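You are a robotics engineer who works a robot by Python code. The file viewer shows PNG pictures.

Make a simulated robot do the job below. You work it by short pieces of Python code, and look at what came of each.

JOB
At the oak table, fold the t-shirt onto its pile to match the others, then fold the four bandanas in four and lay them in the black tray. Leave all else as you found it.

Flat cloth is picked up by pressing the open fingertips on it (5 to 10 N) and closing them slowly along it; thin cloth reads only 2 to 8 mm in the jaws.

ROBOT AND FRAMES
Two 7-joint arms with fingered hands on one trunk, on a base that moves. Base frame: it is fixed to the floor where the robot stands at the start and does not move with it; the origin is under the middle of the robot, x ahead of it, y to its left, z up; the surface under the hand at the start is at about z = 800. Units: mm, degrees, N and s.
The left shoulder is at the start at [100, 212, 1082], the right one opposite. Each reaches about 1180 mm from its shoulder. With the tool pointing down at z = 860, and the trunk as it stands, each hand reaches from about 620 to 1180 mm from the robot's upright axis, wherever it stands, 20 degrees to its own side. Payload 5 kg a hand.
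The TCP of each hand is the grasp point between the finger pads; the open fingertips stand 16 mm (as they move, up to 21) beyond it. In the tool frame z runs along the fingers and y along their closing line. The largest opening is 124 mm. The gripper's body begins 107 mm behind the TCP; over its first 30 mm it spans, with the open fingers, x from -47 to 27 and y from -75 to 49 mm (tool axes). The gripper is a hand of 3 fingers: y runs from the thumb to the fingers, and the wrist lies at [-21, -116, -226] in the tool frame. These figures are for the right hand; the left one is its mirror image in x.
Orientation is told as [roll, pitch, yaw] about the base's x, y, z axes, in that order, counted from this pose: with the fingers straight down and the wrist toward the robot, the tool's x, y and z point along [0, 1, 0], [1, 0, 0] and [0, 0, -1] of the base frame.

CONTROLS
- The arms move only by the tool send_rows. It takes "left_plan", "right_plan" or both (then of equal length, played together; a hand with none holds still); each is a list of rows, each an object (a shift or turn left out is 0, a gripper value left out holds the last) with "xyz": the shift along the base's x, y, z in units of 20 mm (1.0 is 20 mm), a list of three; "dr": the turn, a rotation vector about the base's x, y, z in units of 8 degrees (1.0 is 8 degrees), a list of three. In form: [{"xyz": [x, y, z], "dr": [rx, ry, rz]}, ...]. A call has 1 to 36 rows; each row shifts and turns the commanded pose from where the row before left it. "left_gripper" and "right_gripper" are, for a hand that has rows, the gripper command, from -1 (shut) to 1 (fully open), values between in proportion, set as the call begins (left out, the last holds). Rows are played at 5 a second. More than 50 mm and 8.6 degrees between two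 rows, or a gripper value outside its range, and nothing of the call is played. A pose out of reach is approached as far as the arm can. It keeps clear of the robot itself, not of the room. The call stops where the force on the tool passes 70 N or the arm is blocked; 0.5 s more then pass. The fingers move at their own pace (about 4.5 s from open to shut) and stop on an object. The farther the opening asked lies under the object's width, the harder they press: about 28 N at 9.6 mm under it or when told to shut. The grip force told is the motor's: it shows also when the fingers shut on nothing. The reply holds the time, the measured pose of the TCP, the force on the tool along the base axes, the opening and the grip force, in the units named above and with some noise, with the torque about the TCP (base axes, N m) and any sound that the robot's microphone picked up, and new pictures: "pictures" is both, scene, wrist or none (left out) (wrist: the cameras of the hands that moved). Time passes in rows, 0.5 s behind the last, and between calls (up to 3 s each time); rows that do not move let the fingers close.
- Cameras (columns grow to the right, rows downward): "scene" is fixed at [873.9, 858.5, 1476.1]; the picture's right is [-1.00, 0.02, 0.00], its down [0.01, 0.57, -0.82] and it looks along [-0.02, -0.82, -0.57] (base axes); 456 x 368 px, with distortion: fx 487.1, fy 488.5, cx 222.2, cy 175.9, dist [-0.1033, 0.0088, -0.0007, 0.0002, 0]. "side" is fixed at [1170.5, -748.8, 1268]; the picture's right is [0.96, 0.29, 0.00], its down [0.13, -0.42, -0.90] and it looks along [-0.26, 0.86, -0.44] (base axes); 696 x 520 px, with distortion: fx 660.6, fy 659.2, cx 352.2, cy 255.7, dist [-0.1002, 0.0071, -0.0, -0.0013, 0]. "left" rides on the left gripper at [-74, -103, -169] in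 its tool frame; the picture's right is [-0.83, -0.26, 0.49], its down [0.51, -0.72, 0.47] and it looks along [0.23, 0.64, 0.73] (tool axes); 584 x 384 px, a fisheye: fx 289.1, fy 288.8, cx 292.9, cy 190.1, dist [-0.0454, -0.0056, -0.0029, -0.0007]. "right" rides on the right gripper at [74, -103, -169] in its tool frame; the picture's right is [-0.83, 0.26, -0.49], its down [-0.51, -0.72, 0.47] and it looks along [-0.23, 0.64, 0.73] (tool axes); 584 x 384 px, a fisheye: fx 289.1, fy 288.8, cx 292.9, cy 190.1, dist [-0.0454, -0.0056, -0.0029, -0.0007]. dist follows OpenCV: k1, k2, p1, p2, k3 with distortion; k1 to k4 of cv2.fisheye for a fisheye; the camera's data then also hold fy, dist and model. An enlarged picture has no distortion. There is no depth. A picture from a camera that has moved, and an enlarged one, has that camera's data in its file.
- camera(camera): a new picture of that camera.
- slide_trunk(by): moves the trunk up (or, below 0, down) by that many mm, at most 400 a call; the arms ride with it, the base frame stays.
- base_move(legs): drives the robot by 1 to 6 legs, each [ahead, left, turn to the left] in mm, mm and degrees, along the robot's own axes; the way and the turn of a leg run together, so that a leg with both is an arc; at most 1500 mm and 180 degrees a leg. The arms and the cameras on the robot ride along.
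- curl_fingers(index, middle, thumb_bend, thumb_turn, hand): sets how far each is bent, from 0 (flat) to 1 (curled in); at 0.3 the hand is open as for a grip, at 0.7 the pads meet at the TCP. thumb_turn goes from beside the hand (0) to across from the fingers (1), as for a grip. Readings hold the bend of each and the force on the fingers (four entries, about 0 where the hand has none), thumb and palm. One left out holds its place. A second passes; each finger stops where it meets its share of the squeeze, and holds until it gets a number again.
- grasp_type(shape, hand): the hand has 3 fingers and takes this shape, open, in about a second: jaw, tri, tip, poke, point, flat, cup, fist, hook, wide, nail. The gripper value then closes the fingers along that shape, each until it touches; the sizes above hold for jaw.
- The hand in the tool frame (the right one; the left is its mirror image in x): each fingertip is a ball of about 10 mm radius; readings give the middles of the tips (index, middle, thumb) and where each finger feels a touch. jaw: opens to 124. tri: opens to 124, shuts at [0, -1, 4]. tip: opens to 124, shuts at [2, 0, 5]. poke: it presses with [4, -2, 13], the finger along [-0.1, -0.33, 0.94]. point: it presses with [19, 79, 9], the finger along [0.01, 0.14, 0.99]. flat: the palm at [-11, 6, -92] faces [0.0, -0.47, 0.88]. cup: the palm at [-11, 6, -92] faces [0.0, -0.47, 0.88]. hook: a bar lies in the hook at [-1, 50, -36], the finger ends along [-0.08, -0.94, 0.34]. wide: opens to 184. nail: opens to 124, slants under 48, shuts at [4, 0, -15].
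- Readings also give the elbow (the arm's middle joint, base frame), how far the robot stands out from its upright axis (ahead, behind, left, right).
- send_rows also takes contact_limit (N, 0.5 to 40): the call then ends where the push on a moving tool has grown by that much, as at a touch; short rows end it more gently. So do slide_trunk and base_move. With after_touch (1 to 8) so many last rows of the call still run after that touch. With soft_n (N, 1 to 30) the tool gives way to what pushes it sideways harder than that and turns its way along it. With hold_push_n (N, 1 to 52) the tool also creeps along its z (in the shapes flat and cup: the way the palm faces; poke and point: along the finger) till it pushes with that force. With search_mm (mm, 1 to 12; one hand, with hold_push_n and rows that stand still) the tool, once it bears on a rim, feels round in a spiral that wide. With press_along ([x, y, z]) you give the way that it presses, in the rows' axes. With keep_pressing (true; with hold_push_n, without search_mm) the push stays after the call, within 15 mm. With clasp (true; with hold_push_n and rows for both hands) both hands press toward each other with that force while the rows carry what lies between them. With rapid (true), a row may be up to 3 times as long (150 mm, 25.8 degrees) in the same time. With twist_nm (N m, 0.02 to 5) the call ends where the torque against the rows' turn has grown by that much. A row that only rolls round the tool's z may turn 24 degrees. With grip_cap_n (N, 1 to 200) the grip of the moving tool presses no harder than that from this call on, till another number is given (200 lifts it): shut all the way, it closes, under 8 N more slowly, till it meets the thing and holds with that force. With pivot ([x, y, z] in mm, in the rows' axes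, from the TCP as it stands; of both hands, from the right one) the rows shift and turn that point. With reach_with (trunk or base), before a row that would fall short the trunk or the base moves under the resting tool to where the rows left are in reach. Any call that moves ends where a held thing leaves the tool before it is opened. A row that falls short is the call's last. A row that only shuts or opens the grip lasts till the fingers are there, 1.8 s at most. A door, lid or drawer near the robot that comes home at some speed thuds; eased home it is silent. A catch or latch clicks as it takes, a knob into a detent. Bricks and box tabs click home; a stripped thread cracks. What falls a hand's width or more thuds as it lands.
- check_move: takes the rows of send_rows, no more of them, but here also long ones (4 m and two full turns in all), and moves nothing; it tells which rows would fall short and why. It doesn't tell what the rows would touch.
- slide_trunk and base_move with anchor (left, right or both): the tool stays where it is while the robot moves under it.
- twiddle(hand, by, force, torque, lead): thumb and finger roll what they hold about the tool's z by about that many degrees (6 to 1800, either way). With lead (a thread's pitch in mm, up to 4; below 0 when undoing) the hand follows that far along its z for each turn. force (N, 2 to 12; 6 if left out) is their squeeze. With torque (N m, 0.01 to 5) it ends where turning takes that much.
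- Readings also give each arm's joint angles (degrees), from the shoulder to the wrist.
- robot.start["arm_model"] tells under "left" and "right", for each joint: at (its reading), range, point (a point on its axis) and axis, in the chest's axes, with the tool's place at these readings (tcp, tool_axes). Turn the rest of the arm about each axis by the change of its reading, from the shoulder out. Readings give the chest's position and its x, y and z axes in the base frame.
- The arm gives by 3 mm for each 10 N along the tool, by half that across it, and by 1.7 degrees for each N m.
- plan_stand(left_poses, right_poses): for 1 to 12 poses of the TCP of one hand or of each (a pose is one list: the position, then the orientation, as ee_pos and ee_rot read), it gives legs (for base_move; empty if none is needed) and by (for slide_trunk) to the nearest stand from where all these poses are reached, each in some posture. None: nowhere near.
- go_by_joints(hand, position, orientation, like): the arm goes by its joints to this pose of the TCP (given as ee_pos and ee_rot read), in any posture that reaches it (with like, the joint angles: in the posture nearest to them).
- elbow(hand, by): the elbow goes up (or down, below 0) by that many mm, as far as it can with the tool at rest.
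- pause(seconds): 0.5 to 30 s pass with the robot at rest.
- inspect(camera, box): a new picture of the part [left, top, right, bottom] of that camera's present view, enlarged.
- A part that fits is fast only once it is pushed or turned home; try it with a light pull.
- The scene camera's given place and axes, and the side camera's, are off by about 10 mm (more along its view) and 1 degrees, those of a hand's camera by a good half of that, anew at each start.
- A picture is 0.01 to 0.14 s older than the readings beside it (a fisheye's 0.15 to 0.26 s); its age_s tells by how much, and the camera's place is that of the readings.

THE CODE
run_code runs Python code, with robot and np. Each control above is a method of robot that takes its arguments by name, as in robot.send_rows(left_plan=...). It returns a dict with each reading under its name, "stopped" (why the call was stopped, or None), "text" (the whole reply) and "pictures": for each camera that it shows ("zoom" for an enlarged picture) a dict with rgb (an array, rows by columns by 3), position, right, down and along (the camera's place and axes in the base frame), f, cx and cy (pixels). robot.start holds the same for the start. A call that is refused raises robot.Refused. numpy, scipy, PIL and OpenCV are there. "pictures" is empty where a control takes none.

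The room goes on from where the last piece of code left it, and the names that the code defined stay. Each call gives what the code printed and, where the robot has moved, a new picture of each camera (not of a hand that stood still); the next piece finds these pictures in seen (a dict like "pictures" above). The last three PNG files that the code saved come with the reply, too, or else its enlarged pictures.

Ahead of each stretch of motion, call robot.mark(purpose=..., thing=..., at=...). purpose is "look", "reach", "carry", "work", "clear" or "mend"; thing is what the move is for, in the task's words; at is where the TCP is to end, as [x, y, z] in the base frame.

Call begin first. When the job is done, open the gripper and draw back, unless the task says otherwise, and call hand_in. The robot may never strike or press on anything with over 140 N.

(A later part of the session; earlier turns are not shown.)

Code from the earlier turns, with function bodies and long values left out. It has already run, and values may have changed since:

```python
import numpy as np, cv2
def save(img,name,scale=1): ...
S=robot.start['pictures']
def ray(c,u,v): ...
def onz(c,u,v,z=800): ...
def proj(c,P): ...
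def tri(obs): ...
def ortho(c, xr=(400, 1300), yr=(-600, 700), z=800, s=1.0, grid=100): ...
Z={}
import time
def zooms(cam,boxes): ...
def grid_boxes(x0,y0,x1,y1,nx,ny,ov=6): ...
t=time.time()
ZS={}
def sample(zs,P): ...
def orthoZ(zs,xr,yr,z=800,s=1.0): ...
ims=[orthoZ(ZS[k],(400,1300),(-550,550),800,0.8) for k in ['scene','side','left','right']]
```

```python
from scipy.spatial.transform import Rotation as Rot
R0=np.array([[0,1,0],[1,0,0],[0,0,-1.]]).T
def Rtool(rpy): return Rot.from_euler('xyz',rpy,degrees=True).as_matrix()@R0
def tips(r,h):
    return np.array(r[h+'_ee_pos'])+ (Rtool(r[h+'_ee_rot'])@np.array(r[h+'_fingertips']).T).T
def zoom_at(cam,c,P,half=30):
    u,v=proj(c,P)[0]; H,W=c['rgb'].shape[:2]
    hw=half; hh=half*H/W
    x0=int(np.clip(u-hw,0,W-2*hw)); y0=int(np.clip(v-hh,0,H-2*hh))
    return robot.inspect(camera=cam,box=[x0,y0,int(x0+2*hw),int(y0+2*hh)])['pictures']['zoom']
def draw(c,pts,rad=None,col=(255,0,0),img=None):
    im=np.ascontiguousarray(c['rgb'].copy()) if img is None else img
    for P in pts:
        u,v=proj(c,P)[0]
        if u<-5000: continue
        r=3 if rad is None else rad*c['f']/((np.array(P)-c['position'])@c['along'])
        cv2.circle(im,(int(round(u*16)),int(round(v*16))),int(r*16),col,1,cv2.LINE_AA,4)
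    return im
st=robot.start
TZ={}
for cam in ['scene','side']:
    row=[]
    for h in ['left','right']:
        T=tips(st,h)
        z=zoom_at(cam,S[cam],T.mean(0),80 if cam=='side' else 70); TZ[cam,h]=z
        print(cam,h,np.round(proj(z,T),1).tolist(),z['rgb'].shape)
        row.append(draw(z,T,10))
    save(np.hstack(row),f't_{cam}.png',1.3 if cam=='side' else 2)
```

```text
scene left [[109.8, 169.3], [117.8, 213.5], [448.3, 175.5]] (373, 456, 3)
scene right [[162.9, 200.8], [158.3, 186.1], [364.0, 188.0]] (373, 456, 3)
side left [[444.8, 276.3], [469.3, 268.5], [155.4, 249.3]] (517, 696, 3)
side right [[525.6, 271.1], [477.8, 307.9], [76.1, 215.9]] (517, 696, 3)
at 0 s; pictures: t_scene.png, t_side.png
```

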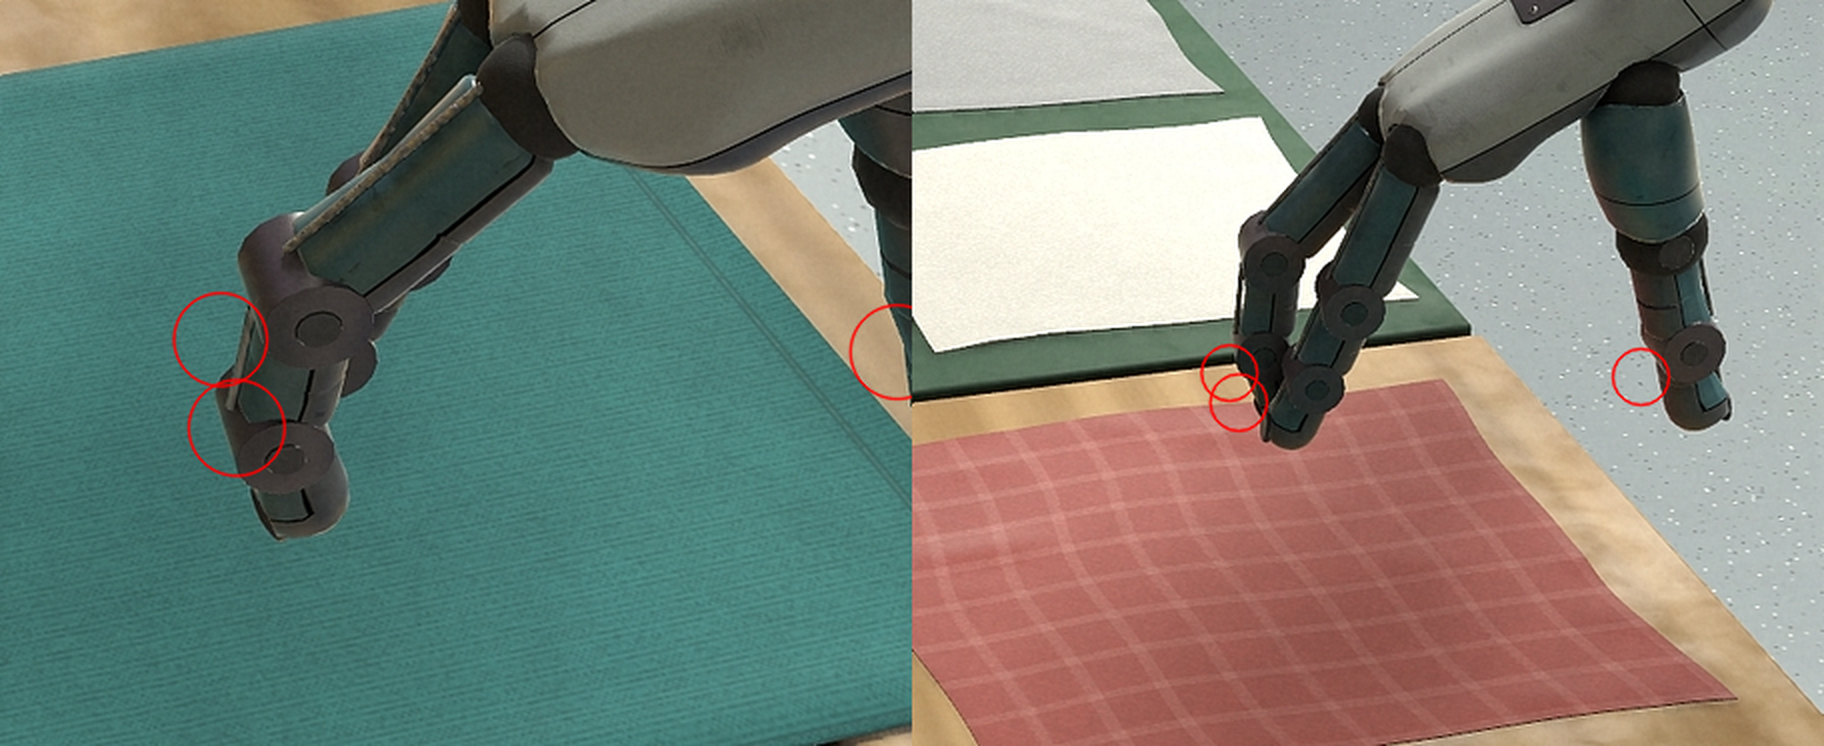

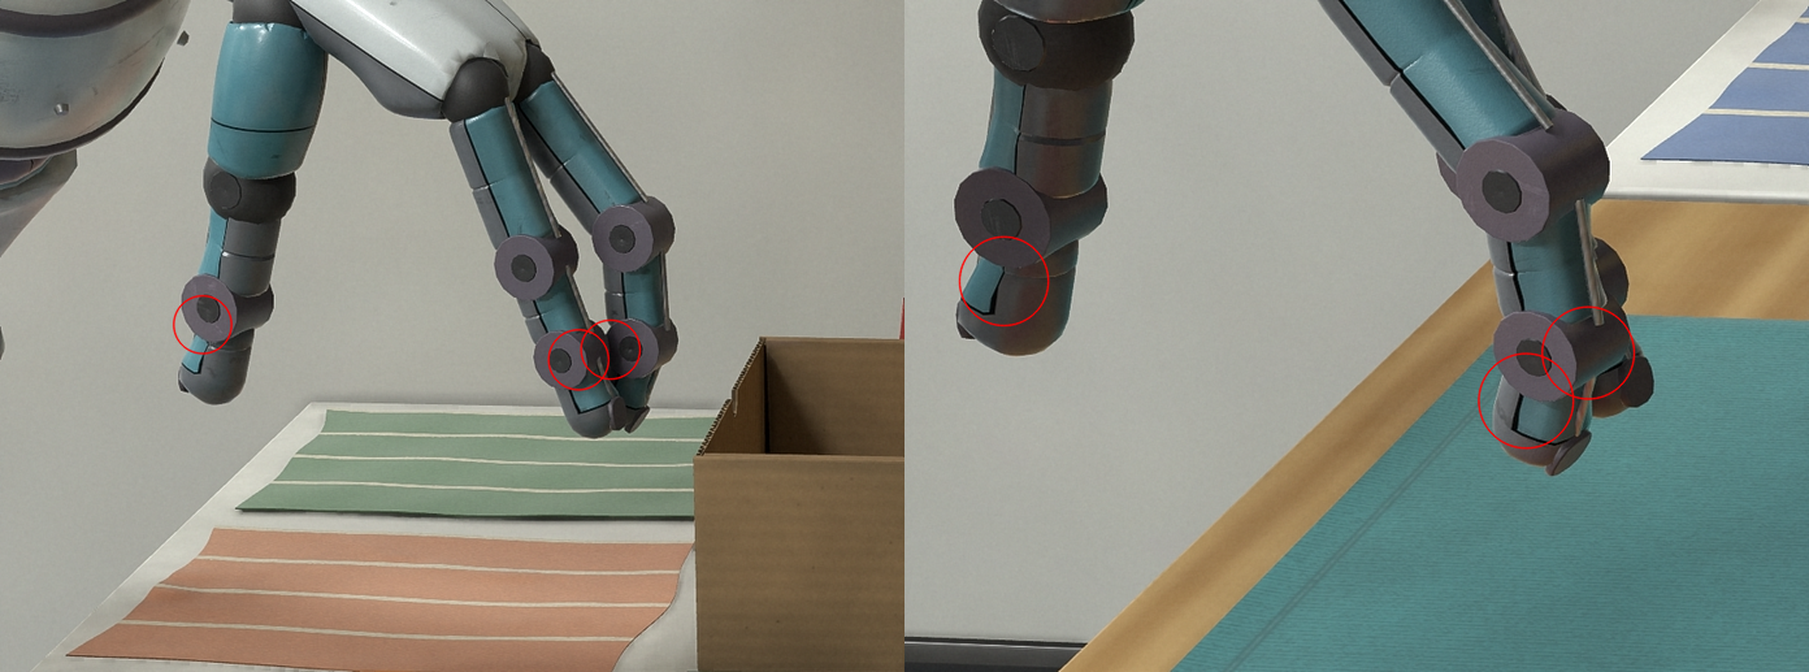

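```python
from scipy.optimize import least_squares
def m2P(c,r): return np.array([550-c/0.8,1300-r/0.8,800.])[[1,0,2]]
F={'scene':dict(CL=(208,337),CR=(292,318),SRt=(473,370),SRb=(448,450),AR=(415,443),AL=(156,501),SLb=(130,520),RFL=(543,389),RNL=(599,625),RFR=(770,333),RNR=(828,567)),
'side':dict(CL=(243,317),CR=(322,297),SRt=(497,345),SRb=(468,430),AR=(440,422),SLt=(102,443),SLb=(152,500),AL=(188,483),HR=(483,623),RFL=(572,367),RNL=(626,600)),
'left':dict(CL=(226,329),CR=(310,312),SRt=(492,362),SRb=(461,444),AR=(431,439),SLt=(84,450),SLb=(143,512),AL=(171,494),HL=(214,699),RFL=(565,384)),
'right':dict(CL=(220,320),CR=(304,301),SRt=(484,351),SRb=(459,433),AR=(431,428),AL=(165,491),HR=(474,633),RFL=(562,373),RNL=(615,607),RNR=(842,547))}
# refine by crops
def crop(cam,P,half=20,s=5):
    im=orthoZ(ZS[cam],(P[0]-half,P[0]+half),(P[1]-half,P[1]+half),800,s)[:2*half*s,:2*half*s].copy()
    n=half*s
    cv2.line(im,(n-8,n),(n+8,n),(255,255,0),1); cv2.line(im,(n,n-8),(n,n+8),(255,255,0),1)
    return im
names=['CL','CR','SRt','SRb','AR','SLt','SLb','AL','HL','HR','RFL','RNL','RFR','RNR']
rows=[]
for cam in F:
    row=[]
    for n in names:
        if n in F[cam]:
            im=crop(cam,m2P(*F[cam][n]),15,4); cv2.putText(im,n,(2,12),0,0.45,(255,255,255),1)
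        else: im=np.zeros((120,120,3),np.uint8)
        row.append(im)
    rows.append(np.hstack(row))
save(np.vstack(rows),'crops.png')
```

```text
at 0 s; pictures: crops.png
```

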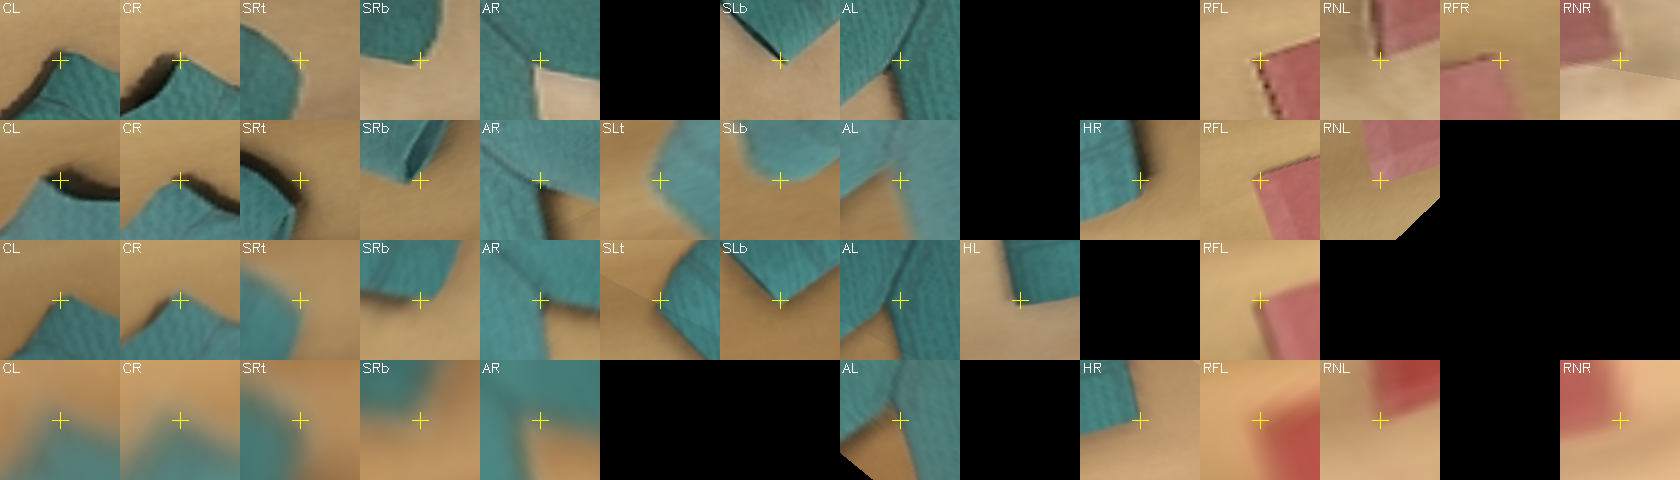

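```python
corr={('scene','CL'):(-3,-6),('scene','AR'):(-6,8),('scene','AL'):(-10,6),('scene','RFR'):(3,-6),('side','CL'):(-17,-3),('side','SRt'):(-3,20),('side','SRb'):(-12,3),('side','AR'):(3,3),('side','AL'):(-8,-18),('side','HR'):(3,12),('side','RFL'):(-6,-2),('side','RNL'):(-10,3),
('left','CR'):(-4,-3),('left','AR'):(3,8),('left','AL'):(-14,5),('left','HL'):(-8,5),('left','RFL'):(0,3),('right','CL'):(-10,-8),('right','CR'):(-3,-3),('right','AR'):(-15,8),('right','AL'):(-10,-15),('right','HR'):(-2,2),('right','RFL'):(-8,8),('right','RNL'):(-5,2),('right','RNR'):(8,5),('right','SRb'):(0,-8)}
OBS=[]  # (cam, direction in the camera's axes, name or known point, sigma mm)
def camaxes(c): return np.array([c['right'],c['down'],c['along']],float)
def dcam(c,d): return camaxes(c)@d
for cam in F:
    for n,p in F[cam].items():
        P=m2P(*p); dx,dy=corr.get((cam,n),(0,0)); P=P+np.array([-dy/4,-dx/4,0])
        d=P-S[cam]['position']; d/=np.linalg.norm(d)
        OBS.append((cam,dcam(S[cam],d),n,1.5))
TL=tips(st,'left');TR=tips(st,'right')
for cam,h,i,uv in [('scene','left',1,(149,246)),('scene','right',0,(190,210)),('scene','right',2,(392.5,200)),('side','left',2,(214/1.3,373/1.3)),('side','left',0,(594/1.3,407/1.3)),('side','right',2,(111/1.3,309/1.3)),('side','right',1,(635/1.3,422/1.3))]:
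    o,d=ray(TZ[cam,h],*uv); OBS.append((cam,dcam(S[cam],d),(TL if h=='left' else TR)[i],3.0))
cams=['scene','side','left','right']
def apply(c,p):
    R=Rot.from_rotvec(np.radians(p[3:])).as_matrix()
    c=dict(c); c['position']=np.array(c['position'])+p[:3]
    for k in ['right','down','along']: c[k]=R@np.array(c[k])
    return c
def res(x):
    r=[]
    C={}
    for i,cam in enumerate(cams):
        p=x[6*i:6*i+6]; C[cam]=apply(S[cam],p)
        sp,sa=(8,0.8) if i<2 else (5,0.5)
        r+=list(p[:3]/sp)+list(p[3:]/sa)
    zt=x[24]; pts={n:x[25+3*j:28+3*j] for j,n in enumerate(names)}
    r.append((zt-800)/15)
    for n in names:
        r.append((pts[n][2]-zt-(1 if n[0]=='R' else 4))/(0.7 if n[0]=='R' else 2))
    for cam,d,n,s in OBS:
        P=pts[n] if isinstance(n,str) else n
        q=camaxes(C[cam])@(P-C[cam]['position'])
        e=q-d*(q@d)
        r+=list(e/s)
    return np.array(r)
x0=np.concatenate([np.zeros(24),[800]]+[np.mean([m2P(*F[c][n]) for c in F if n in F[c]],0) for n in names])
sol=least_squares(res,x0)
x=sol.x; print('cost',sol.cost,'zt',x[24])
CAL={cam:x[6*i:6*i+6] for i,cam in enumerate(cams)}
for cam in cams: print(cam,np.round(CAL[cam],2))
PT={n:x[25+3*j:28+3*j] for j,n in enumerate(names)}
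for n in names: print(n,np.round(PT[n],1))
cov=np.linalg.inv(sol.jac.T@sol.jac); print('sd zt',np.sqrt(cov[24,24]), np.sqrt(np.diag(cov))[25:28])
```

```text
cost 19.620254452583172 zt 798.165107013906
scene [ 1.95 -8.96  3.83 -0.13 -0.56  0.62]
side [-3.39 -1.6   1.74  0.59 -0.09  0.05]
left [ 3.93  2.38  0.78  0.01 -0.15  0.85]
right [-2.3   1.52  1.49 -0.22  0.15  0.07]
CL [895.2 275.7 801.4]
CR [919.3 170.6 801. ]
SRt [856.2 -56.  802.3]
SRb [755.2 -22.3 803. ]
AR [760.4  15.6 800.5]
SLt [736.5 448.3 804.4]
SLb [664.2 376.1 804.7]
AL [685.9 344.2 801.7]
HL [431.  285.4 802.2]
HR [505.3 -41.8 801.6]
RFL [ 832.1 -150.6  799.1]
RNL [ 537.1 -219.1  799.1]
RFR [ 908.  -438.2  799.2]
RNR [ 612.6 -508.9  799.2]
sd zt 1.7581318855021912 [2.01109794 2.56302305 1.99906428]
at 0 s; pictures: none, as the robot has not moved
```

```python
def mkcal():
    global CALC
    CALC={}
    for cam in cams:
        A=camaxes(S[cam]); p=CAL[cam]
        CALC[cam]=(A@p[:3], A@np.radians(p[3:]))   # in the camera's axes
mkcal()
def cal(cam,c):
    if c.get('cal'): return c
    A=camaxes(c); t,w=CALC[cam]
    c=apply(c,np.concatenate([A.T@t,np.degrees(A.T@w)])); c['cal']=True
    return c
TH=12.0
def setT(th):
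    global TH,U,V
    TH=th; U=np.array([np.cos(np.radians(TH)),np.sin(np.radians(TH)),0]); V=np.array([-U[1],U[0],0])
setT(12.0)
def T2B(u,v,z=0): return u*U+v*V+np.array([0,0,z])
def B2T(P): P=np.array(P,float); return np.array([P@U,P@V,P[2]])
ZT=798.2
def top(zs,ur=(400,1300),vr=(-700,500),z=None,s=1.0,grid=50):
    if z is None: z=ZT+2
    us=ur[1]-np.arange(int((ur[1]-ur[0])*s))/s; vs=vr[1]-np.arange(int((vr[1]-vr[0])*s))/s
    A,B=np.meshgrid(us,vs,indexing='ij')
    P=A[...,None]*U+B[...,None]*V+np.array([0,0,z])
    im=np.ascontiguousarray(sample(zs,P))
    if grid:
        ov=im.copy()
        for a in range(int(np.ceil(ur[0]/grid))*grid,int(ur[1])+1,grid):
            r=int(round((ur[1]-a)*s)); cv2.line(ov,(0,r),(im.shape[1],r),(255,255,255),1)
        for b in range(int(np.ceil(vr[0]/grid))*grid,int(vr[1])+1,grid):
            q=int(round((vr[1]-b)*s)); cv2.line(ov,(q,0),(q,im.shape[0]),(255,255,255),1)
        im=cv2.addWeighted(im,0.78,ov,0.22,0)
        for a in range(int(np.ceil(ur[0]/grid))*grid,int(ur[1])+1,grid):
            cv2.putText(im,str(a),(2,int(round((ur[1]-a)*s))-2),0,0.42,(255,255,0),1,cv2.LINE_AA)
        for b in range(int(np.ceil(vr[0]/grid))*grid,int(vr[1])+1,grid):
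            cv2.putText(im,str(b),(int(round((vr[1]-b)*s))+2,12),0,0.42,(255,255,0),1,cv2.LINE_AA)
    return im
ZC={k:[cal(k,c) for c in ZS[k]] for k in ZS}
for k in ['scene','side','left']: save(top(ZC[k],s=1.2),f'top_{k}.png')
for n in names: print(n,np.round(B2T(PT[n]),1))
```

```text
CL [933.   83.6 801.4]
CR [934.7 -24.3 801. ]
SRt [ 825.8 -232.8  802.3]
SRb [ 734.1 -178.8  803. ]
AR [ 747.  -142.8  800.5]
SLt [813.6 285.4 804.4]
SLb [727.8 229.8 804.7]
AL [742.5 194.1 801.7]
HL [480.9 189.6 802.2]
HR [ 485.6 -146.   801.6]
RFL [ 782.6 -320.3  799.1]
RNL [ 479.8 -325.9  799.1]
RFR [ 797.  -617.4  799.2]
RNR [ 493.4 -625.2  799.2]
at 0 s; pictures: top_scene.png, top_side.png, top_left.png
```

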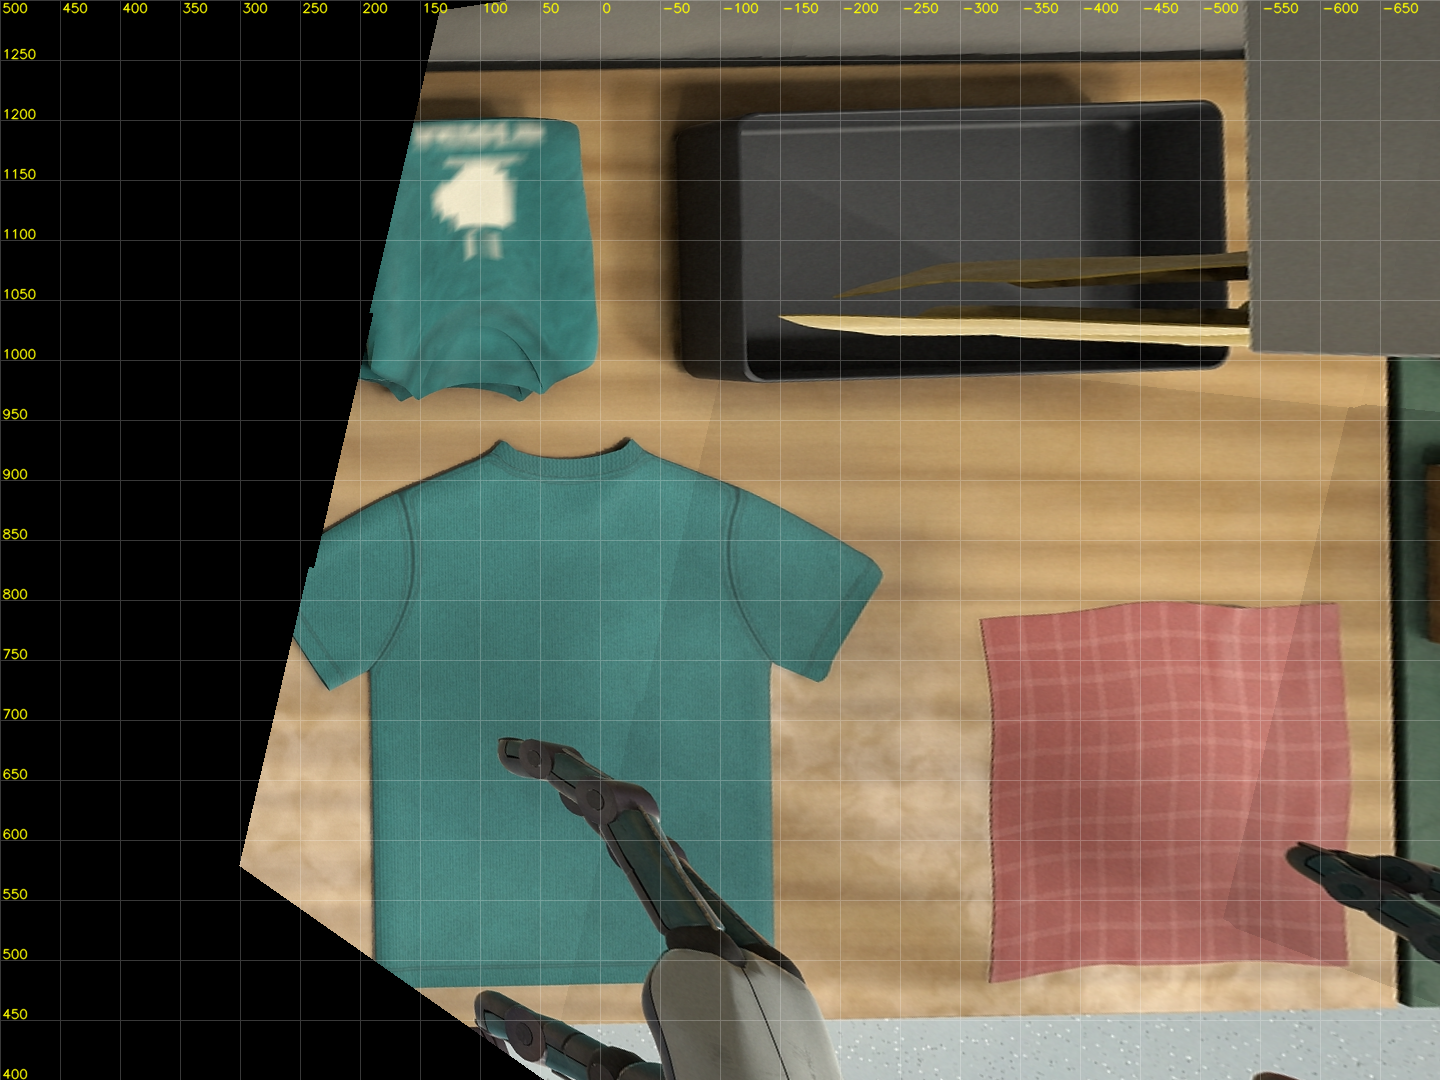

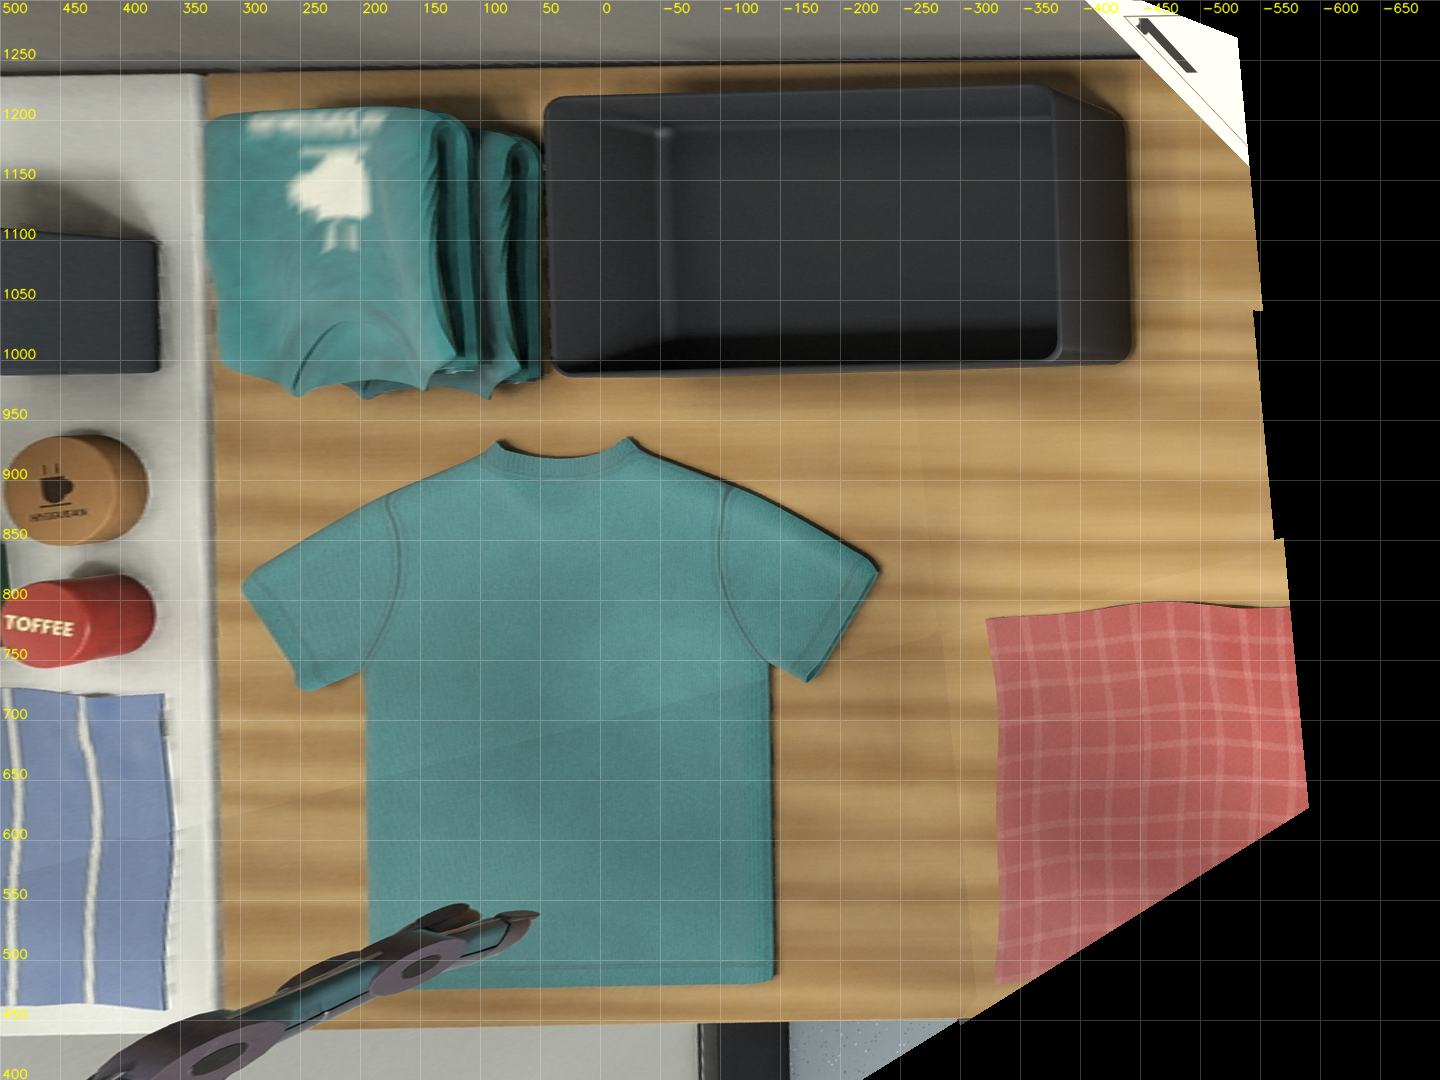

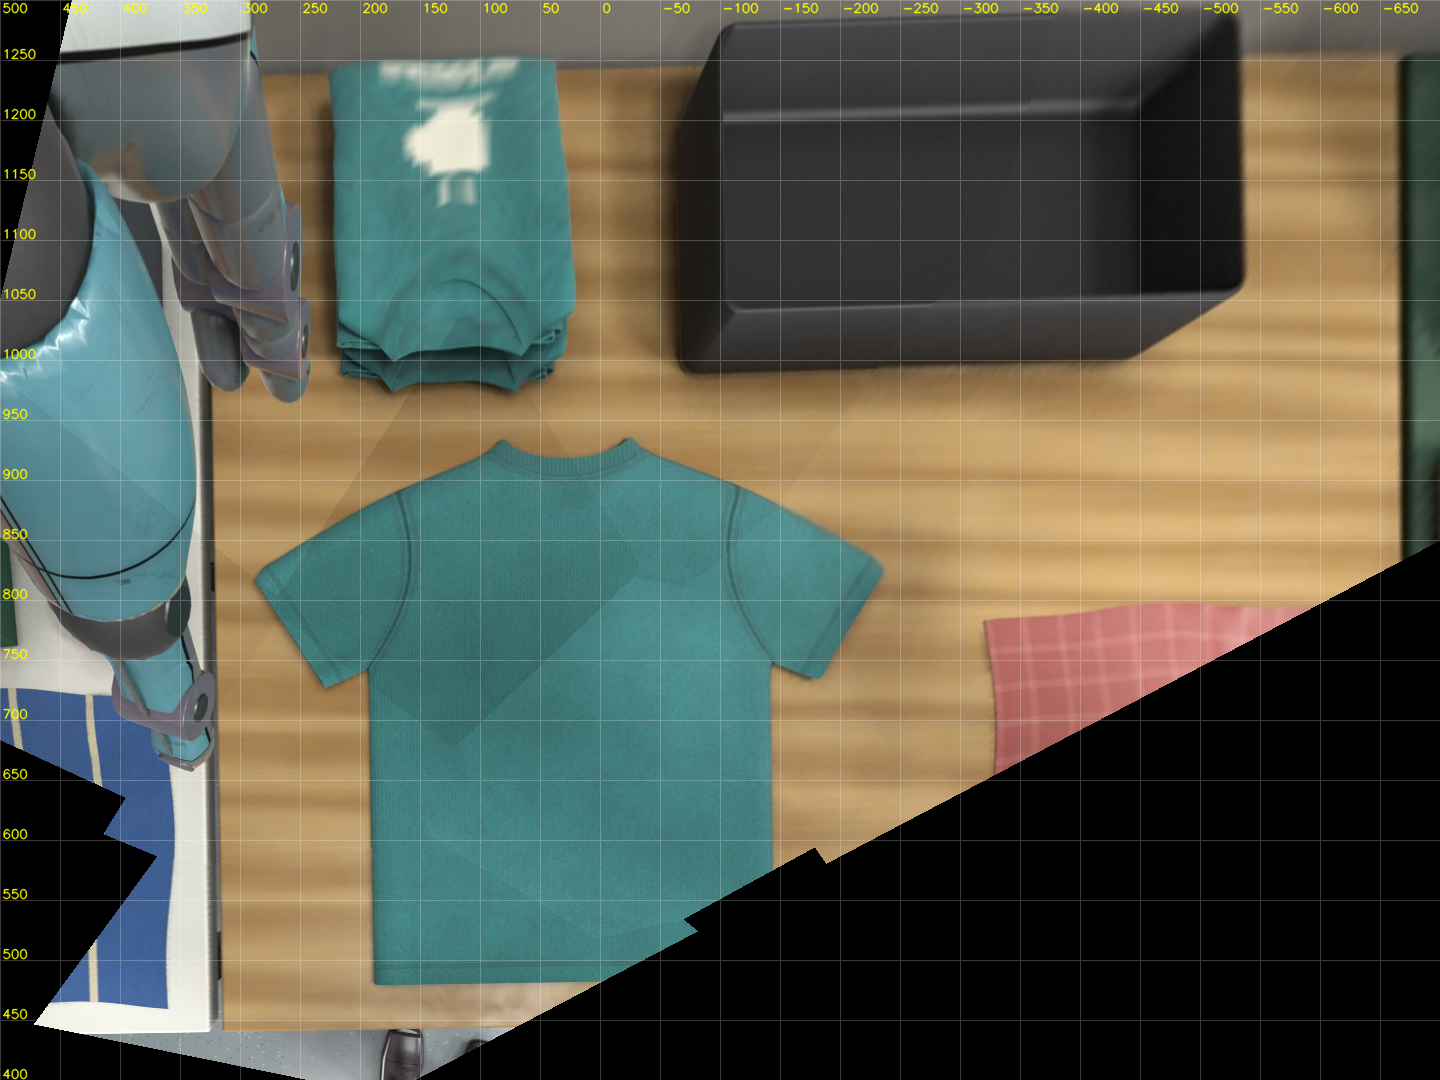

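```python
def tp(cam,c,r,s=1.2,ur=(400,1300),vr=(-700,500),z=800.2,th=12.0):
    Uo=np.array([np.cos(np.radians(th)),np.sin(np.radians(th)),0]); Vo=np.array([-Uo[1],Uo[0],0])
    P=(ur[1]-r/s)*Uo+(vr[1]-c/s)*Vo+np.array([0,0,z])
    C=ZC[cam][0]; return (C,)+tuple(proj(C,P)[0])
setT(12.9)
def show(n,obs):
    P,r=tri(obs); print(n,np.round(B2T(P),1),r); return P
show('pile collar L',[tp('side',298,397),tp('left',394,360),tp('scene',418,399)])
show('pile collar R',[tp('side',427,390),tp('left',523,356),tp('scene',541,394)])
show('low collar L',[tp('side',366,399),tp('left',394,391),tp('scene',401,401)])
show('low collar R',[tp('side',490,400),tp('left',515,392),tp('scene',521,401)])
show('steam',[tp('side',341,250),tp('left',458,205),tp('scene',483,259)])
show('pile far R',[tp('side',432,116),tp('left',553,62),tp('scene',576,124)])
show('pile far L',[tp('side',207,122),tp('left',332,70)])
show('pile near R',[tp('side',462,362),tp('left',572,312),tp('scene',596,362)])
show('pile near L',[tp('side',221,366),tp('left',337,318),tp('scene',370,368)])
show('tray rim near L',[tp('side',556,371),tp('left',728,306),tp('scene',749,377)])
show('tray rim near R',[tp('side',1057,357),tp('left',1241,287),tp('scene',1224,364)])
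show('tray rim far L',[tp('side',548,102),tp('left',725,29),tp('scene',743,118)])
show('tray rim far R',[tp('side',1050,89),tp('left',1236,10),tp('scene',1219,104)])
for n in names: print(n,np.round(B2T(PT[n]),1))
# rail
rl=cal('left',Z['rail_left']); rr=cal('right',Z['rail_right']); rs=cal('side',Z['rail_side']); rc=cal('scene',Z['rail_scene'])
show('yellow front bottom L',[(rl,431,455),(rc,235,345)])
show('blue front bottom R',[(rr,251,431),(rs,353,492)])
show('blue front bottom L',[(rr,156,302),(rs,230,292)])
show('purple front bottom R',[(rr,112,266),(rs,214,201)])
show('yellow top L',[(rl,237,263),(rc,197,143)])
print('cams',[ (k,np.round(B2T(ZC[k][0]['position']))) for k in ZC])
```

```text
pile collar L [972.7 158.4 829.8] [0.1 0.4 0.4]
pile collar R [975.7  59.  828.9] [1.1 0.8 0.4]
low collar L [969.5 157.  808.8] [1.  0.8 0.4]
low collar R [967.6  57.9 808.1] [0.4 0.6 0.4]
steam [1084.3  108.7  835.2] [1.3 0.4 0.9]
pile far R [1188.    35.5  836.7] [0.8 0.3 0.6]
pile far L [1184.1  202.8  837.9] [0.5 0.5]
pile near R [999.7  22.2 834.9] [2.3 1.8 1.5]
pile near L [998.1 201.2 836.4] [0.6 0.7 1. ]
tray rim near L [988.5 -84.1 848.9] [0.6 0.2 0.5]
tray rim near R [ 993.6 -456.   848.2] [0.9 2.3 2. ]
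tray rim far L [1188.9  -83.5  849.5] [0.7 0.7 1. ]
tray rim far R [1194.6 -454.6  848.6] [0.8 2.1 1.6]
CL [934.2  68.9 801.4]
CR [934.2 -39.  801. ]
SRt [ 822.1 -245.7  802.3]
SRb [ 731.2 -190.3  803. ]
AR [ 744.7 -154.5  800.5]
SLt [817.9 272.6 804.4]
SLb [731.3 218.3 804.7]
AL [745.4 182.4 801.7]
HL [483.8 182.  802.2]
HR [ 483.2 -153.6  801.6]
RFL [ 777.5 -332.6  799.1]
RNL [ 474.6 -333.4  799.1]
RFR [ 787.2 -629.9  799.2]
RNR [ 483.6 -632.8  799.2]
yellow front bottom L [1038.4  263.4 1163.7] [0.6 0.6]
blue front bottom R [1037.  -625.5 1156.6] [0.5 0.5]
blue front bottom L [1037.2 -375.4 1157.3] [12.3 12.3]
purple front bottom R [1036.6 -305.4 1162.1] [0.3 0.3]
yellow top L [1044.   257.3 1310.6] [0.3 0.3]
cams [('scene', array([1043.,  633., 1480.])), ('side', array([ 970., -992., 1270.])), ('left', array([ 601.,  192., 1191.])), ('right', array([ 534., -186., 1147.]))]
at 0 s; pictures: none, as the robot has not moved
```

```python
from scipy.spatial.transform import Slerp
from scipy.interpolate import CubicSpline, PchipInterpolator
last=robot.start
def Rz(a): return Rot.from_euler('z',a,degrees=True).as_matrix()
def ori(yaw=0,pitch=0,roll=0):
    """table axes. yaw: + to the left. pitch: + = fingers point ahead (body leans back). roll: + = body leans to the hand's left"""
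    return Rz(TH+yaw)@Rot.from_euler('x',-roll,degrees=True).as_matrix()@Rot.from_euler('y',-pitch,degrees=True).as_matrix()@R0
def rotT(axis,a): return Rot.from_rotvec(np.radians(a)*(axis[0]*U+axis[1]*V+np.array([0,0,axis[2]]))).as_matrix()
def pose(h,r=None):
    r=r or last
    return np.array(r[h+'_ee_pos'],float),Rtool(r[h+'_ee_rot'])
def rpy(R): return Rot.from_matrix(R@R0.T).as_euler('xyz',degrees=True)
def rows_from(p0,R0_,poses):
    rows=[];p,R=p0,R0_
    for q,Q in poses:
        rows.append({'xyz':[float(a) for a in (q-p)/20],'dr':[float(a) for a in np.degrees(Rot.from_matrix(Q@R.T).as_rotvec())/8]}); p,R=q,Q
    return rows
def hypo(poses,bu,bv,bth=None):
    # poses as seen if the base stood at table (bu,bv), heading bth; mapped onto the present base
    if bth is None: bth=TH
    x,y,th=last['robot x, y, heading']; M=Rz(th-bth); B=T2B(bu,bv)
    return [(M@(p-B)+np.array([x,y,0]),M@R) for p,R in poses]
def chk(L=None,Rr=None,stand=None):
    kw={}
    for h,ps in (('left',L),('right',Rr)):
        if ps is None: continue
        if stand is not None: ps=hypo(ps,*stand)
        kw[h+'_plan']=rows_from(*pose(h),ps)
    r=robot.check_move(**kw); return r['text']
V0=14.5
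zt=ZT+22
for stand in [(-100,15),(-150,15),(-200,15)]:
    Rr=[(T2B(792,V0-220,zt),ori(-32)),(T2B(792,V0-88,zt+110),ori(0,0,10)),(T2B(792,V0+40,zt+20),rotT((1,0,0),-30)@ori(32))]
    L=[(T2B(522,V0-156,zt),ori(0)),(T2B(522,V0-88,zt+50),ori(0,0,20)),(T2B(522,V0-20,zt+20),ori(0,0,45))]
    print(stand,chk(L,Rr,stand))
```

```text
(-100, 15) every row is in reach
left fingertips at the last pose, as now bent (base frame): [[692.0, -27.0, 844.0], [693.0, -10.0, 825.0], [549.0, -20.0, 839.0]]
right fingertips at the last pose, as now bent (base frame): [[947.0, 79.0, 814.0], [961.0, 61.0, 823.0], [830.0, 8.0, 858.0]]
(-150, 15) every row is in reach
left fingertips at the last pose, as now bent (base frame): [[742.0, -27.0, 844.0], [743.0, -10.0, 825.0], [599.0, -20.0, 839.0]]
right fingertips at the last pose, as now bent (base frame): [[997.0, 79.0, 814.0], [1011.0, 61.0, 823.0], [880.0, 8.0, 858.0]]
(-200, 15) every row is in reach
left fingertips at the last pose, as now bent (base frame): [[792.0, -27.0, 844.0], [793.0, -10.0, 825.0], [649.0, -20.0, 839.0]]
right fingertips at the last pose, as now bent (base frame): [[1047.0, 79.0, 814.0], [1061.0, 61.0, 823.0], [930.0, 8.0, 858.0]]
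at 0 s; pictures: scene, side
```

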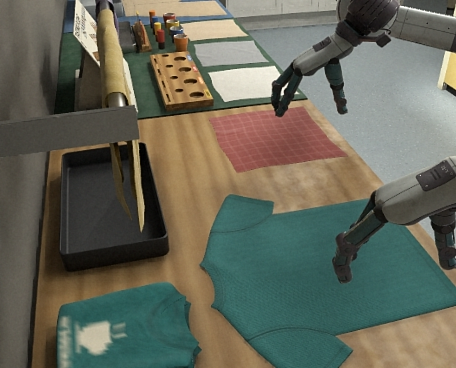

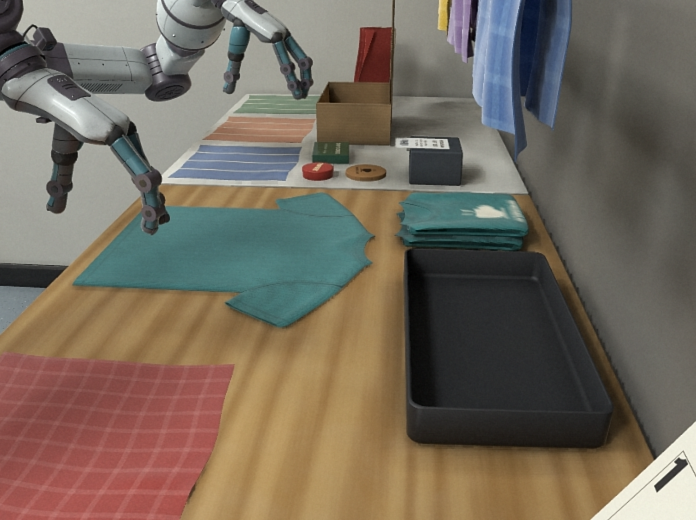

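```python
def short(t): return ' | '.join(l for l in t.split('\n') if 'fingertips at' not in l)
for stand in [None,(-50,15),(-120,15),(-170,15)]:
    Rr=[(T2B(792,V0-220,zt),ori(-32)),(T2B(792,V0-88,zt+110),ori(0,0,10)),(T2B(792,V0+40,zt+20),rotT((1,0,0),-30)@ori(32))]
    L=[(T2B(522,V0-156,zt),ori(0)),(T2B(522,V0-88,zt+50),ori(0,0,20)),(T2B(522,V0-20,zt+20),ori(0,0,45))]
    print(stand,'R fold',short(chk(L,Rr,stand)))
    L=[(T2B(792,V0+220,zt),ori(32)),(T2B(792,V0+88,zt+110),ori(0,0,-10)),(T2B(792,V0-40,zt+20),rotT((1,0,0),30)@ori(-32))]
    Rr=[(T2B(522,V0+156,zt),ori(0)),(T2B(522,V0+88,zt+50),ori(0,0,-20)),(T2B(522,V0+20,zt+20),ori(0,0,-45))]
    print(stand,'L fold',short(chk(L,Rr,stand)))
    for yw in (0,20,40):
        L=[(T2B(880,V0+70,zt),ori(-yw)),(T2B(700,V0+70,zt+150),ori(-yw,20)),(T2B(520,V0+70,zt+30),ori(-yw,45))]
        Rr=[(T2B(880,V0-70,zt),ori(yw)),(T2B(700,V0-70,zt+150),ori(yw,20)),(T2B(520,V0-70,zt+30),ori(yw,45))]
        print(stand,'half',yw,short(chk(L,Rr,stand)))
```

```text
None R fold left hand would fall short: row 2, 3 (row 2: joint 4 at its end (1 is at the shoulder); short by 47.0 mm and 11.0 degrees; the last pose is in reach with the trunk moved by 150.0 mm; with reach_with the robot looks for a place from which the rows are in reach)
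None L fold every row is in reach
None half 0 left hand would fall short: row 3 (row 3: joint 4 at its end (1 is at the shoulder); short by 195.0 mm and 23.0 degrees; the last pose is in reach with the trunk moved by 200.0 mm; with reach_with the robot looks for a place from which the rows are in reach) | right hand would fall short: row 3 (row 3: joint 4 at its end (1 is at the shoulder); short by 82.0 mm and 9.0 degrees; the last pose is in reach with the trunk moved by 100.0 mm; with reach_with the robot looks for a place from which the rows are in reach)
None half 20 left hand would fall short: row 3 (row 3: joint 4 at its end (1 is at the shoulder); short by 187.0 mm and 22.0 degrees; the last pose is in reach with the trunk moved by 200.0 mm; with reach_with the robot looks for a place from which the rows are in reach) | right hand would fall short: row 3 (row 3: joint 4 at its end (1 is at the shoulder); short by 88.0 mm and 10.0 degrees; the last pose is in reach with the trunk moved by 100.0 mm; with reach_with the robot looks for a place from which the rows are in reach)
None half 40 left hand would fall short: row 3 (row 3: joint 4 at its end (1 is at the shoulder); short by 147.0 mm and 17.0 degrees; the last pose is in reach with the trunk moved by 150.0 mm; with reach_with the robot looks for a place from which the rows are in reach) | right hand would fall short: row 3 (row 3: joint 4 at its end (1 is at the shoulder); short by 37.0 mm and 4.0 degrees; the last pose is in reach with the trunk moved by 50.0 mm; with reach_with the robot looks for a place from which the rows are in reach)
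(-50, 15) R fold every row is in reach
(-50, 15) L fold every row is in reach
(-50, 15) half 0 left hand would fall short: row 3 (row 3: joint 4 at its end (1 is at the shoulder); short by 99.0 mm and 11.0 degrees; the last pose is in reach with the trunk moved by 100.0 mm; with reach_with the robot looks for a place from which the rows are in reach) | right hand would fall short: row 3 (row 3: joint 4 at its end (1 is at the shoulder); short by 97.0 mm and 11.0 degrees; the last pose is in reach with the trunk moved by 100.0 mm; with reach_with the robot looks for a place from which the rows are in reach)
(-50, 15) half 20 left hand would fall short: row 3 (row 3: joint 4 at its end (1 is at the shoulder); short by 96.0 mm and 11.0 degrees; the last pose is in reach with the trunk moved by 100.0 mm; with reach_with the robot looks for a place from which the rows are in reach) | right hand would fall short: row 3 (row 3: joint 4 at its end (1 is at the shoulder); short by 95.0 mm and 11.0 degrees; the last pose is in reach with the trunk moved by 100.0 mm; with reach_with the robot looks for a place from which the rows are in reach)
(-50, 15) half 40 left hand would fall short: row 3 (row 3: joint 4 at its end (1 is at the shoulder); short by 37.0 mm and 4.0 degrees; the last pose is in reach with the trunk moved by 50.0 mm; with reach_with the robot looks for a place from which the rows are in reach) | right hand would fall short: row 3 (row 3: joint 4 at its end (1 is at the shoulder); short by 37.0 mm and 4.0 degrees; the last pose is in reach with the trunk moved by 50.0 mm; with reach_with the robot looks for a place from which the rows are in reach)
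(-120, 15) R fold every row is in reach
(-120, 15) L fold every row is in reach
(-120, 15) half 0 every row is in reach
(-120, 15) half 20 every row is in reach
(-120, 15) half 40 every row is in reach
(-170, 15) R fold every row is in reach
(-170, 15) L fold every row is in reach
(-170, 15) half 0 every row is in reach
(-170, 15) half 20 every row is in reach
(-170, 15) half 40 every row is in reach
at 0 s; pictures: scene, side
```

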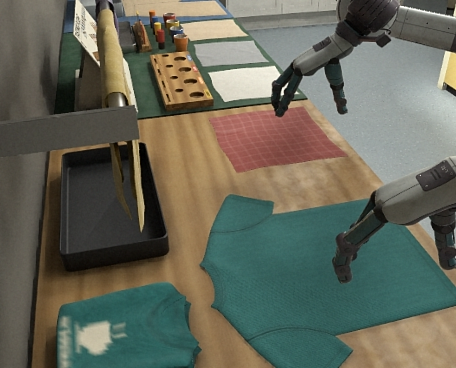

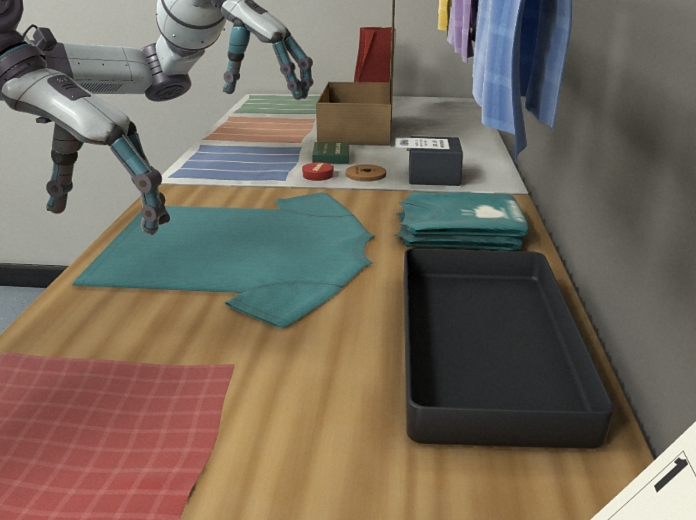

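```python
def brief(r):
    global last
    last=r
    s=f"t={r['time_s']} stopped={r['stopped']} base={r['robot x, y, heading']} chest={r['chest position']}"
    for h in ('left','right'):
        p,R=pose(h,r)
        e=Rot.from_matrix(Rz(-TH)@R@R0.T).as_euler('xyz',degrees=True)
        s+=f"\n {h}: T={np.round(B2T(p),1).tolist()} rpyT={np.round(e,1).tolist()} F={r[h+'_wrist_force']} w={r[h+'_gripper_width']} grip={r[h+'_finger_force']} ff={r[h+'_finger forces']} elbowT={np.round(B2T(r[h+'_elbow'])).tolist()} q={r[h+'_joint angles']}\n    tips={r[h+'_fingertips']} tipsT={[np.round(B2T(t),1).tolist() for t in tips(r,h)]}"
    print(s); return r
robot.mark(purpose='reach',thing='t-shirt',at=[float(a) for a in T2B(792,V0-220,820)])
r=brief(robot.base_move(legs=[[-150,0,12.9]]))
print(r['text'])
```

```text
t=2.0 stopped=None base=[-145.4, -19.7, 13.0] chest=[-65.4, 1.4, 1094.2]
 left: T=[495.5, 409.3, 1022.8] rpyT=[0.1, -0.1, -0.1] F=[0.0, -0.3, 0.0] w=124.0 grip=0.1 ff=[0.1, 0.0, 0.0, 0.1, 0.0, 0.1] elbowT=[110.0, 672.0, 992.0] q=[85.5, 69.4, -17.8, 123.4, 70.5, -97.0, 37.5]
    tips=[[-9.0, 70.8, 3.6], [15.9, 72.5, 5.0], [-0.3, -72.1, 1.7]] tipsT=[[566.3, 400.2, 1019.3], [568.0, 425.1, 1018.0], [423.4, 409.1, 1021.0]]
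 right: T=[520.3, -120.7, 976.0] rpyT=[-0.0, 0.5, -0.1] F=[0.2, 0.0, -0.1] w=123.7 grip=0.0 ff=[0.0, 0.1, 0.0, 0.0, 0.0, 0.1] elbowT=[280.0, -544.0, 1067.0] q=[121.3, 50.6, -66.9, 127.5, 63.5, -96.6, 70.0]
    tips=[[9.4, 71.2, 4.4], [-15.7, 71.8, 5.4], [0.0, -72.5, 1.7]] tipsT=[[591.5, -111.4, 971.0], [592.0, -136.5, 970.0], [447.8, -120.6, 974.9]]
time_s: 2.0
left_ee_pos: [391.6, 509.6, 1022.8]
left_ee_rot: [0.1, -0.1, 12.8]
left_wrist_force: [0.0, -0.3, 0.0]
left_torque: [0.05, 0.01, 0.03]
left_gripper_width: 124.0
left_finger_force: 0.1
left_shape: jaw
left_bend: [0.3, 0.3, 0.3, 0.97]
left_finger forces: [0.1, 0.0, 0.0, 0.1, 0.0, 0.1]
left_fingertips: [[-9.0, 70.8, 3.6], [15.9, 72.5, 5.0], [-0.3, -72.1, 1.7]]
left_joint angles: [85.5, 69.4, -17.8, 123.4, 70.5, -97.0, 37.5]
left_elbow: [-42.9, 679.9, 992.0]
right_ee_pos: [534.1, -1.5, 976.0]
right_ee_rot: [0.0, 0.5, 12.8]
right_wrist_force: [0.2, 0.0, -0.1]
right_torque: [0.01, 0.02, 0.0]
right_gripper_width: 123.7
right_finger_force: 0.0
right_shape: jaw
right_bend: [0.3, 0.3, 0.3, 0.97]
right_finger forces: [0.0, 0.1, 0.0, 0.0, 0.0, 0.1]
right_fingertips: [[9.4, 71.2, 4.4], [-15.7, 71.8, 5.4], [0.0, -72.5, 1.7]]
right_joint angles: [121.3, 50.6, -66.9, 127.5, 63.5, -96.6, 70.0]
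right_elbow: [394.8, -468.0, 1066.9]
trunk travel left (down, up): [-271.0, 292.0]
robot x, y, heading: [-145.4, -19.7, 13.0]
stands out: [760.0, 300.0, 750.0, 650.0]
chest position: [-65.4, 1.4, 1094.2]
chest axes: [[0.7848, 0.1792, -0.5933], [-0.2226, 0.9749, 0.0001], [0.5784, 0.1319, 0.805]]
at 2 s; pictures: scene, right, left, side
```

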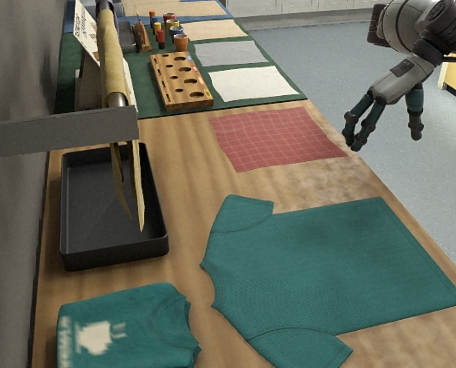

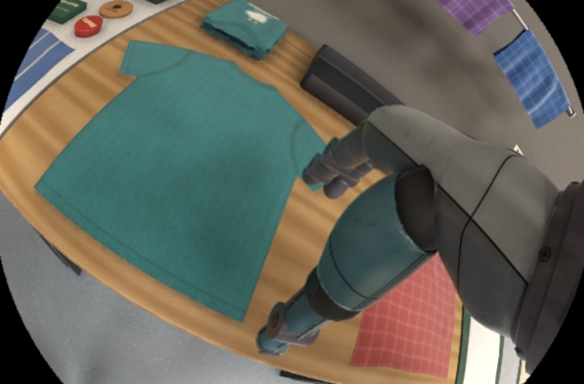

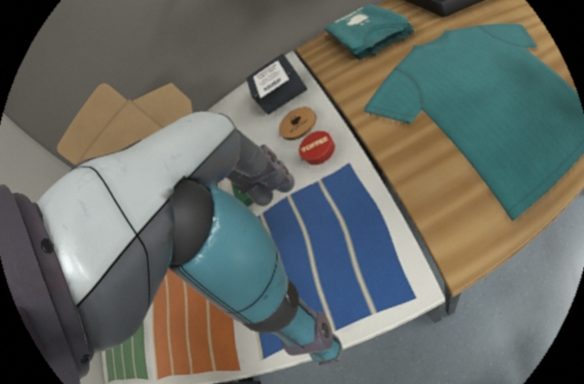

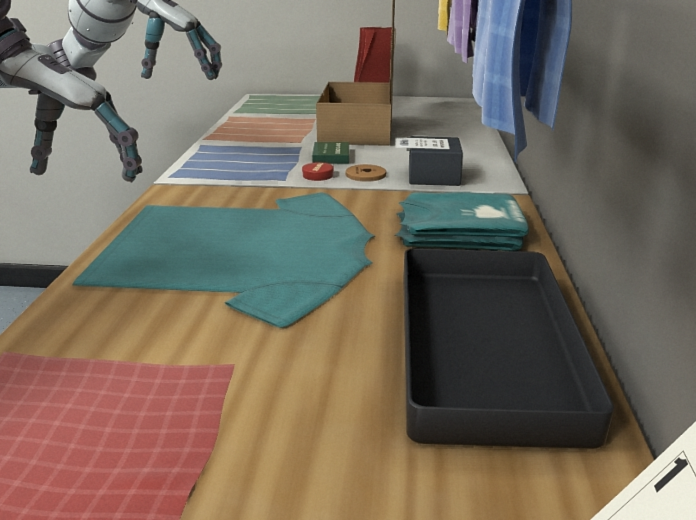

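```python
def zc(cam,P,half=60,ref=None):
    c=cal(cam,ref if ref is not None else (S[cam] if cam in('scene','side') else robot.camera(camera=cam)['pictures'][cam]))
    return cal(cam,zoom_at(cam,c,P,half))
row=[]
for cam,h,hf in [('scene','right',60),('side','right',85),('side','left',70)]:
    T=tips(last,h); z=zc(cam,T.mean(0),hf); im=draw(z,T,10)
    row.append(cv2.resize(im,(int(im.shape[1]*517/im.shape[0]),517)))
save(np.hstack(row),'t.png')
o=[]
for cam in ['left','right']:
    c=cal(cam,seen[cam])
    im=top([c],(420,1000),(-350,350),s=1.3)
    for n in names:
        u,v,_=B2T(PT[n]); cv2.circle(im,(int((350-v)*1.3),int((1000-u)*1.3)),4,(255,0,0),1)
    o.append(im)
save(np.hstack(o),'o.png')
```

```text
at 2 s; pictures: o.png
```

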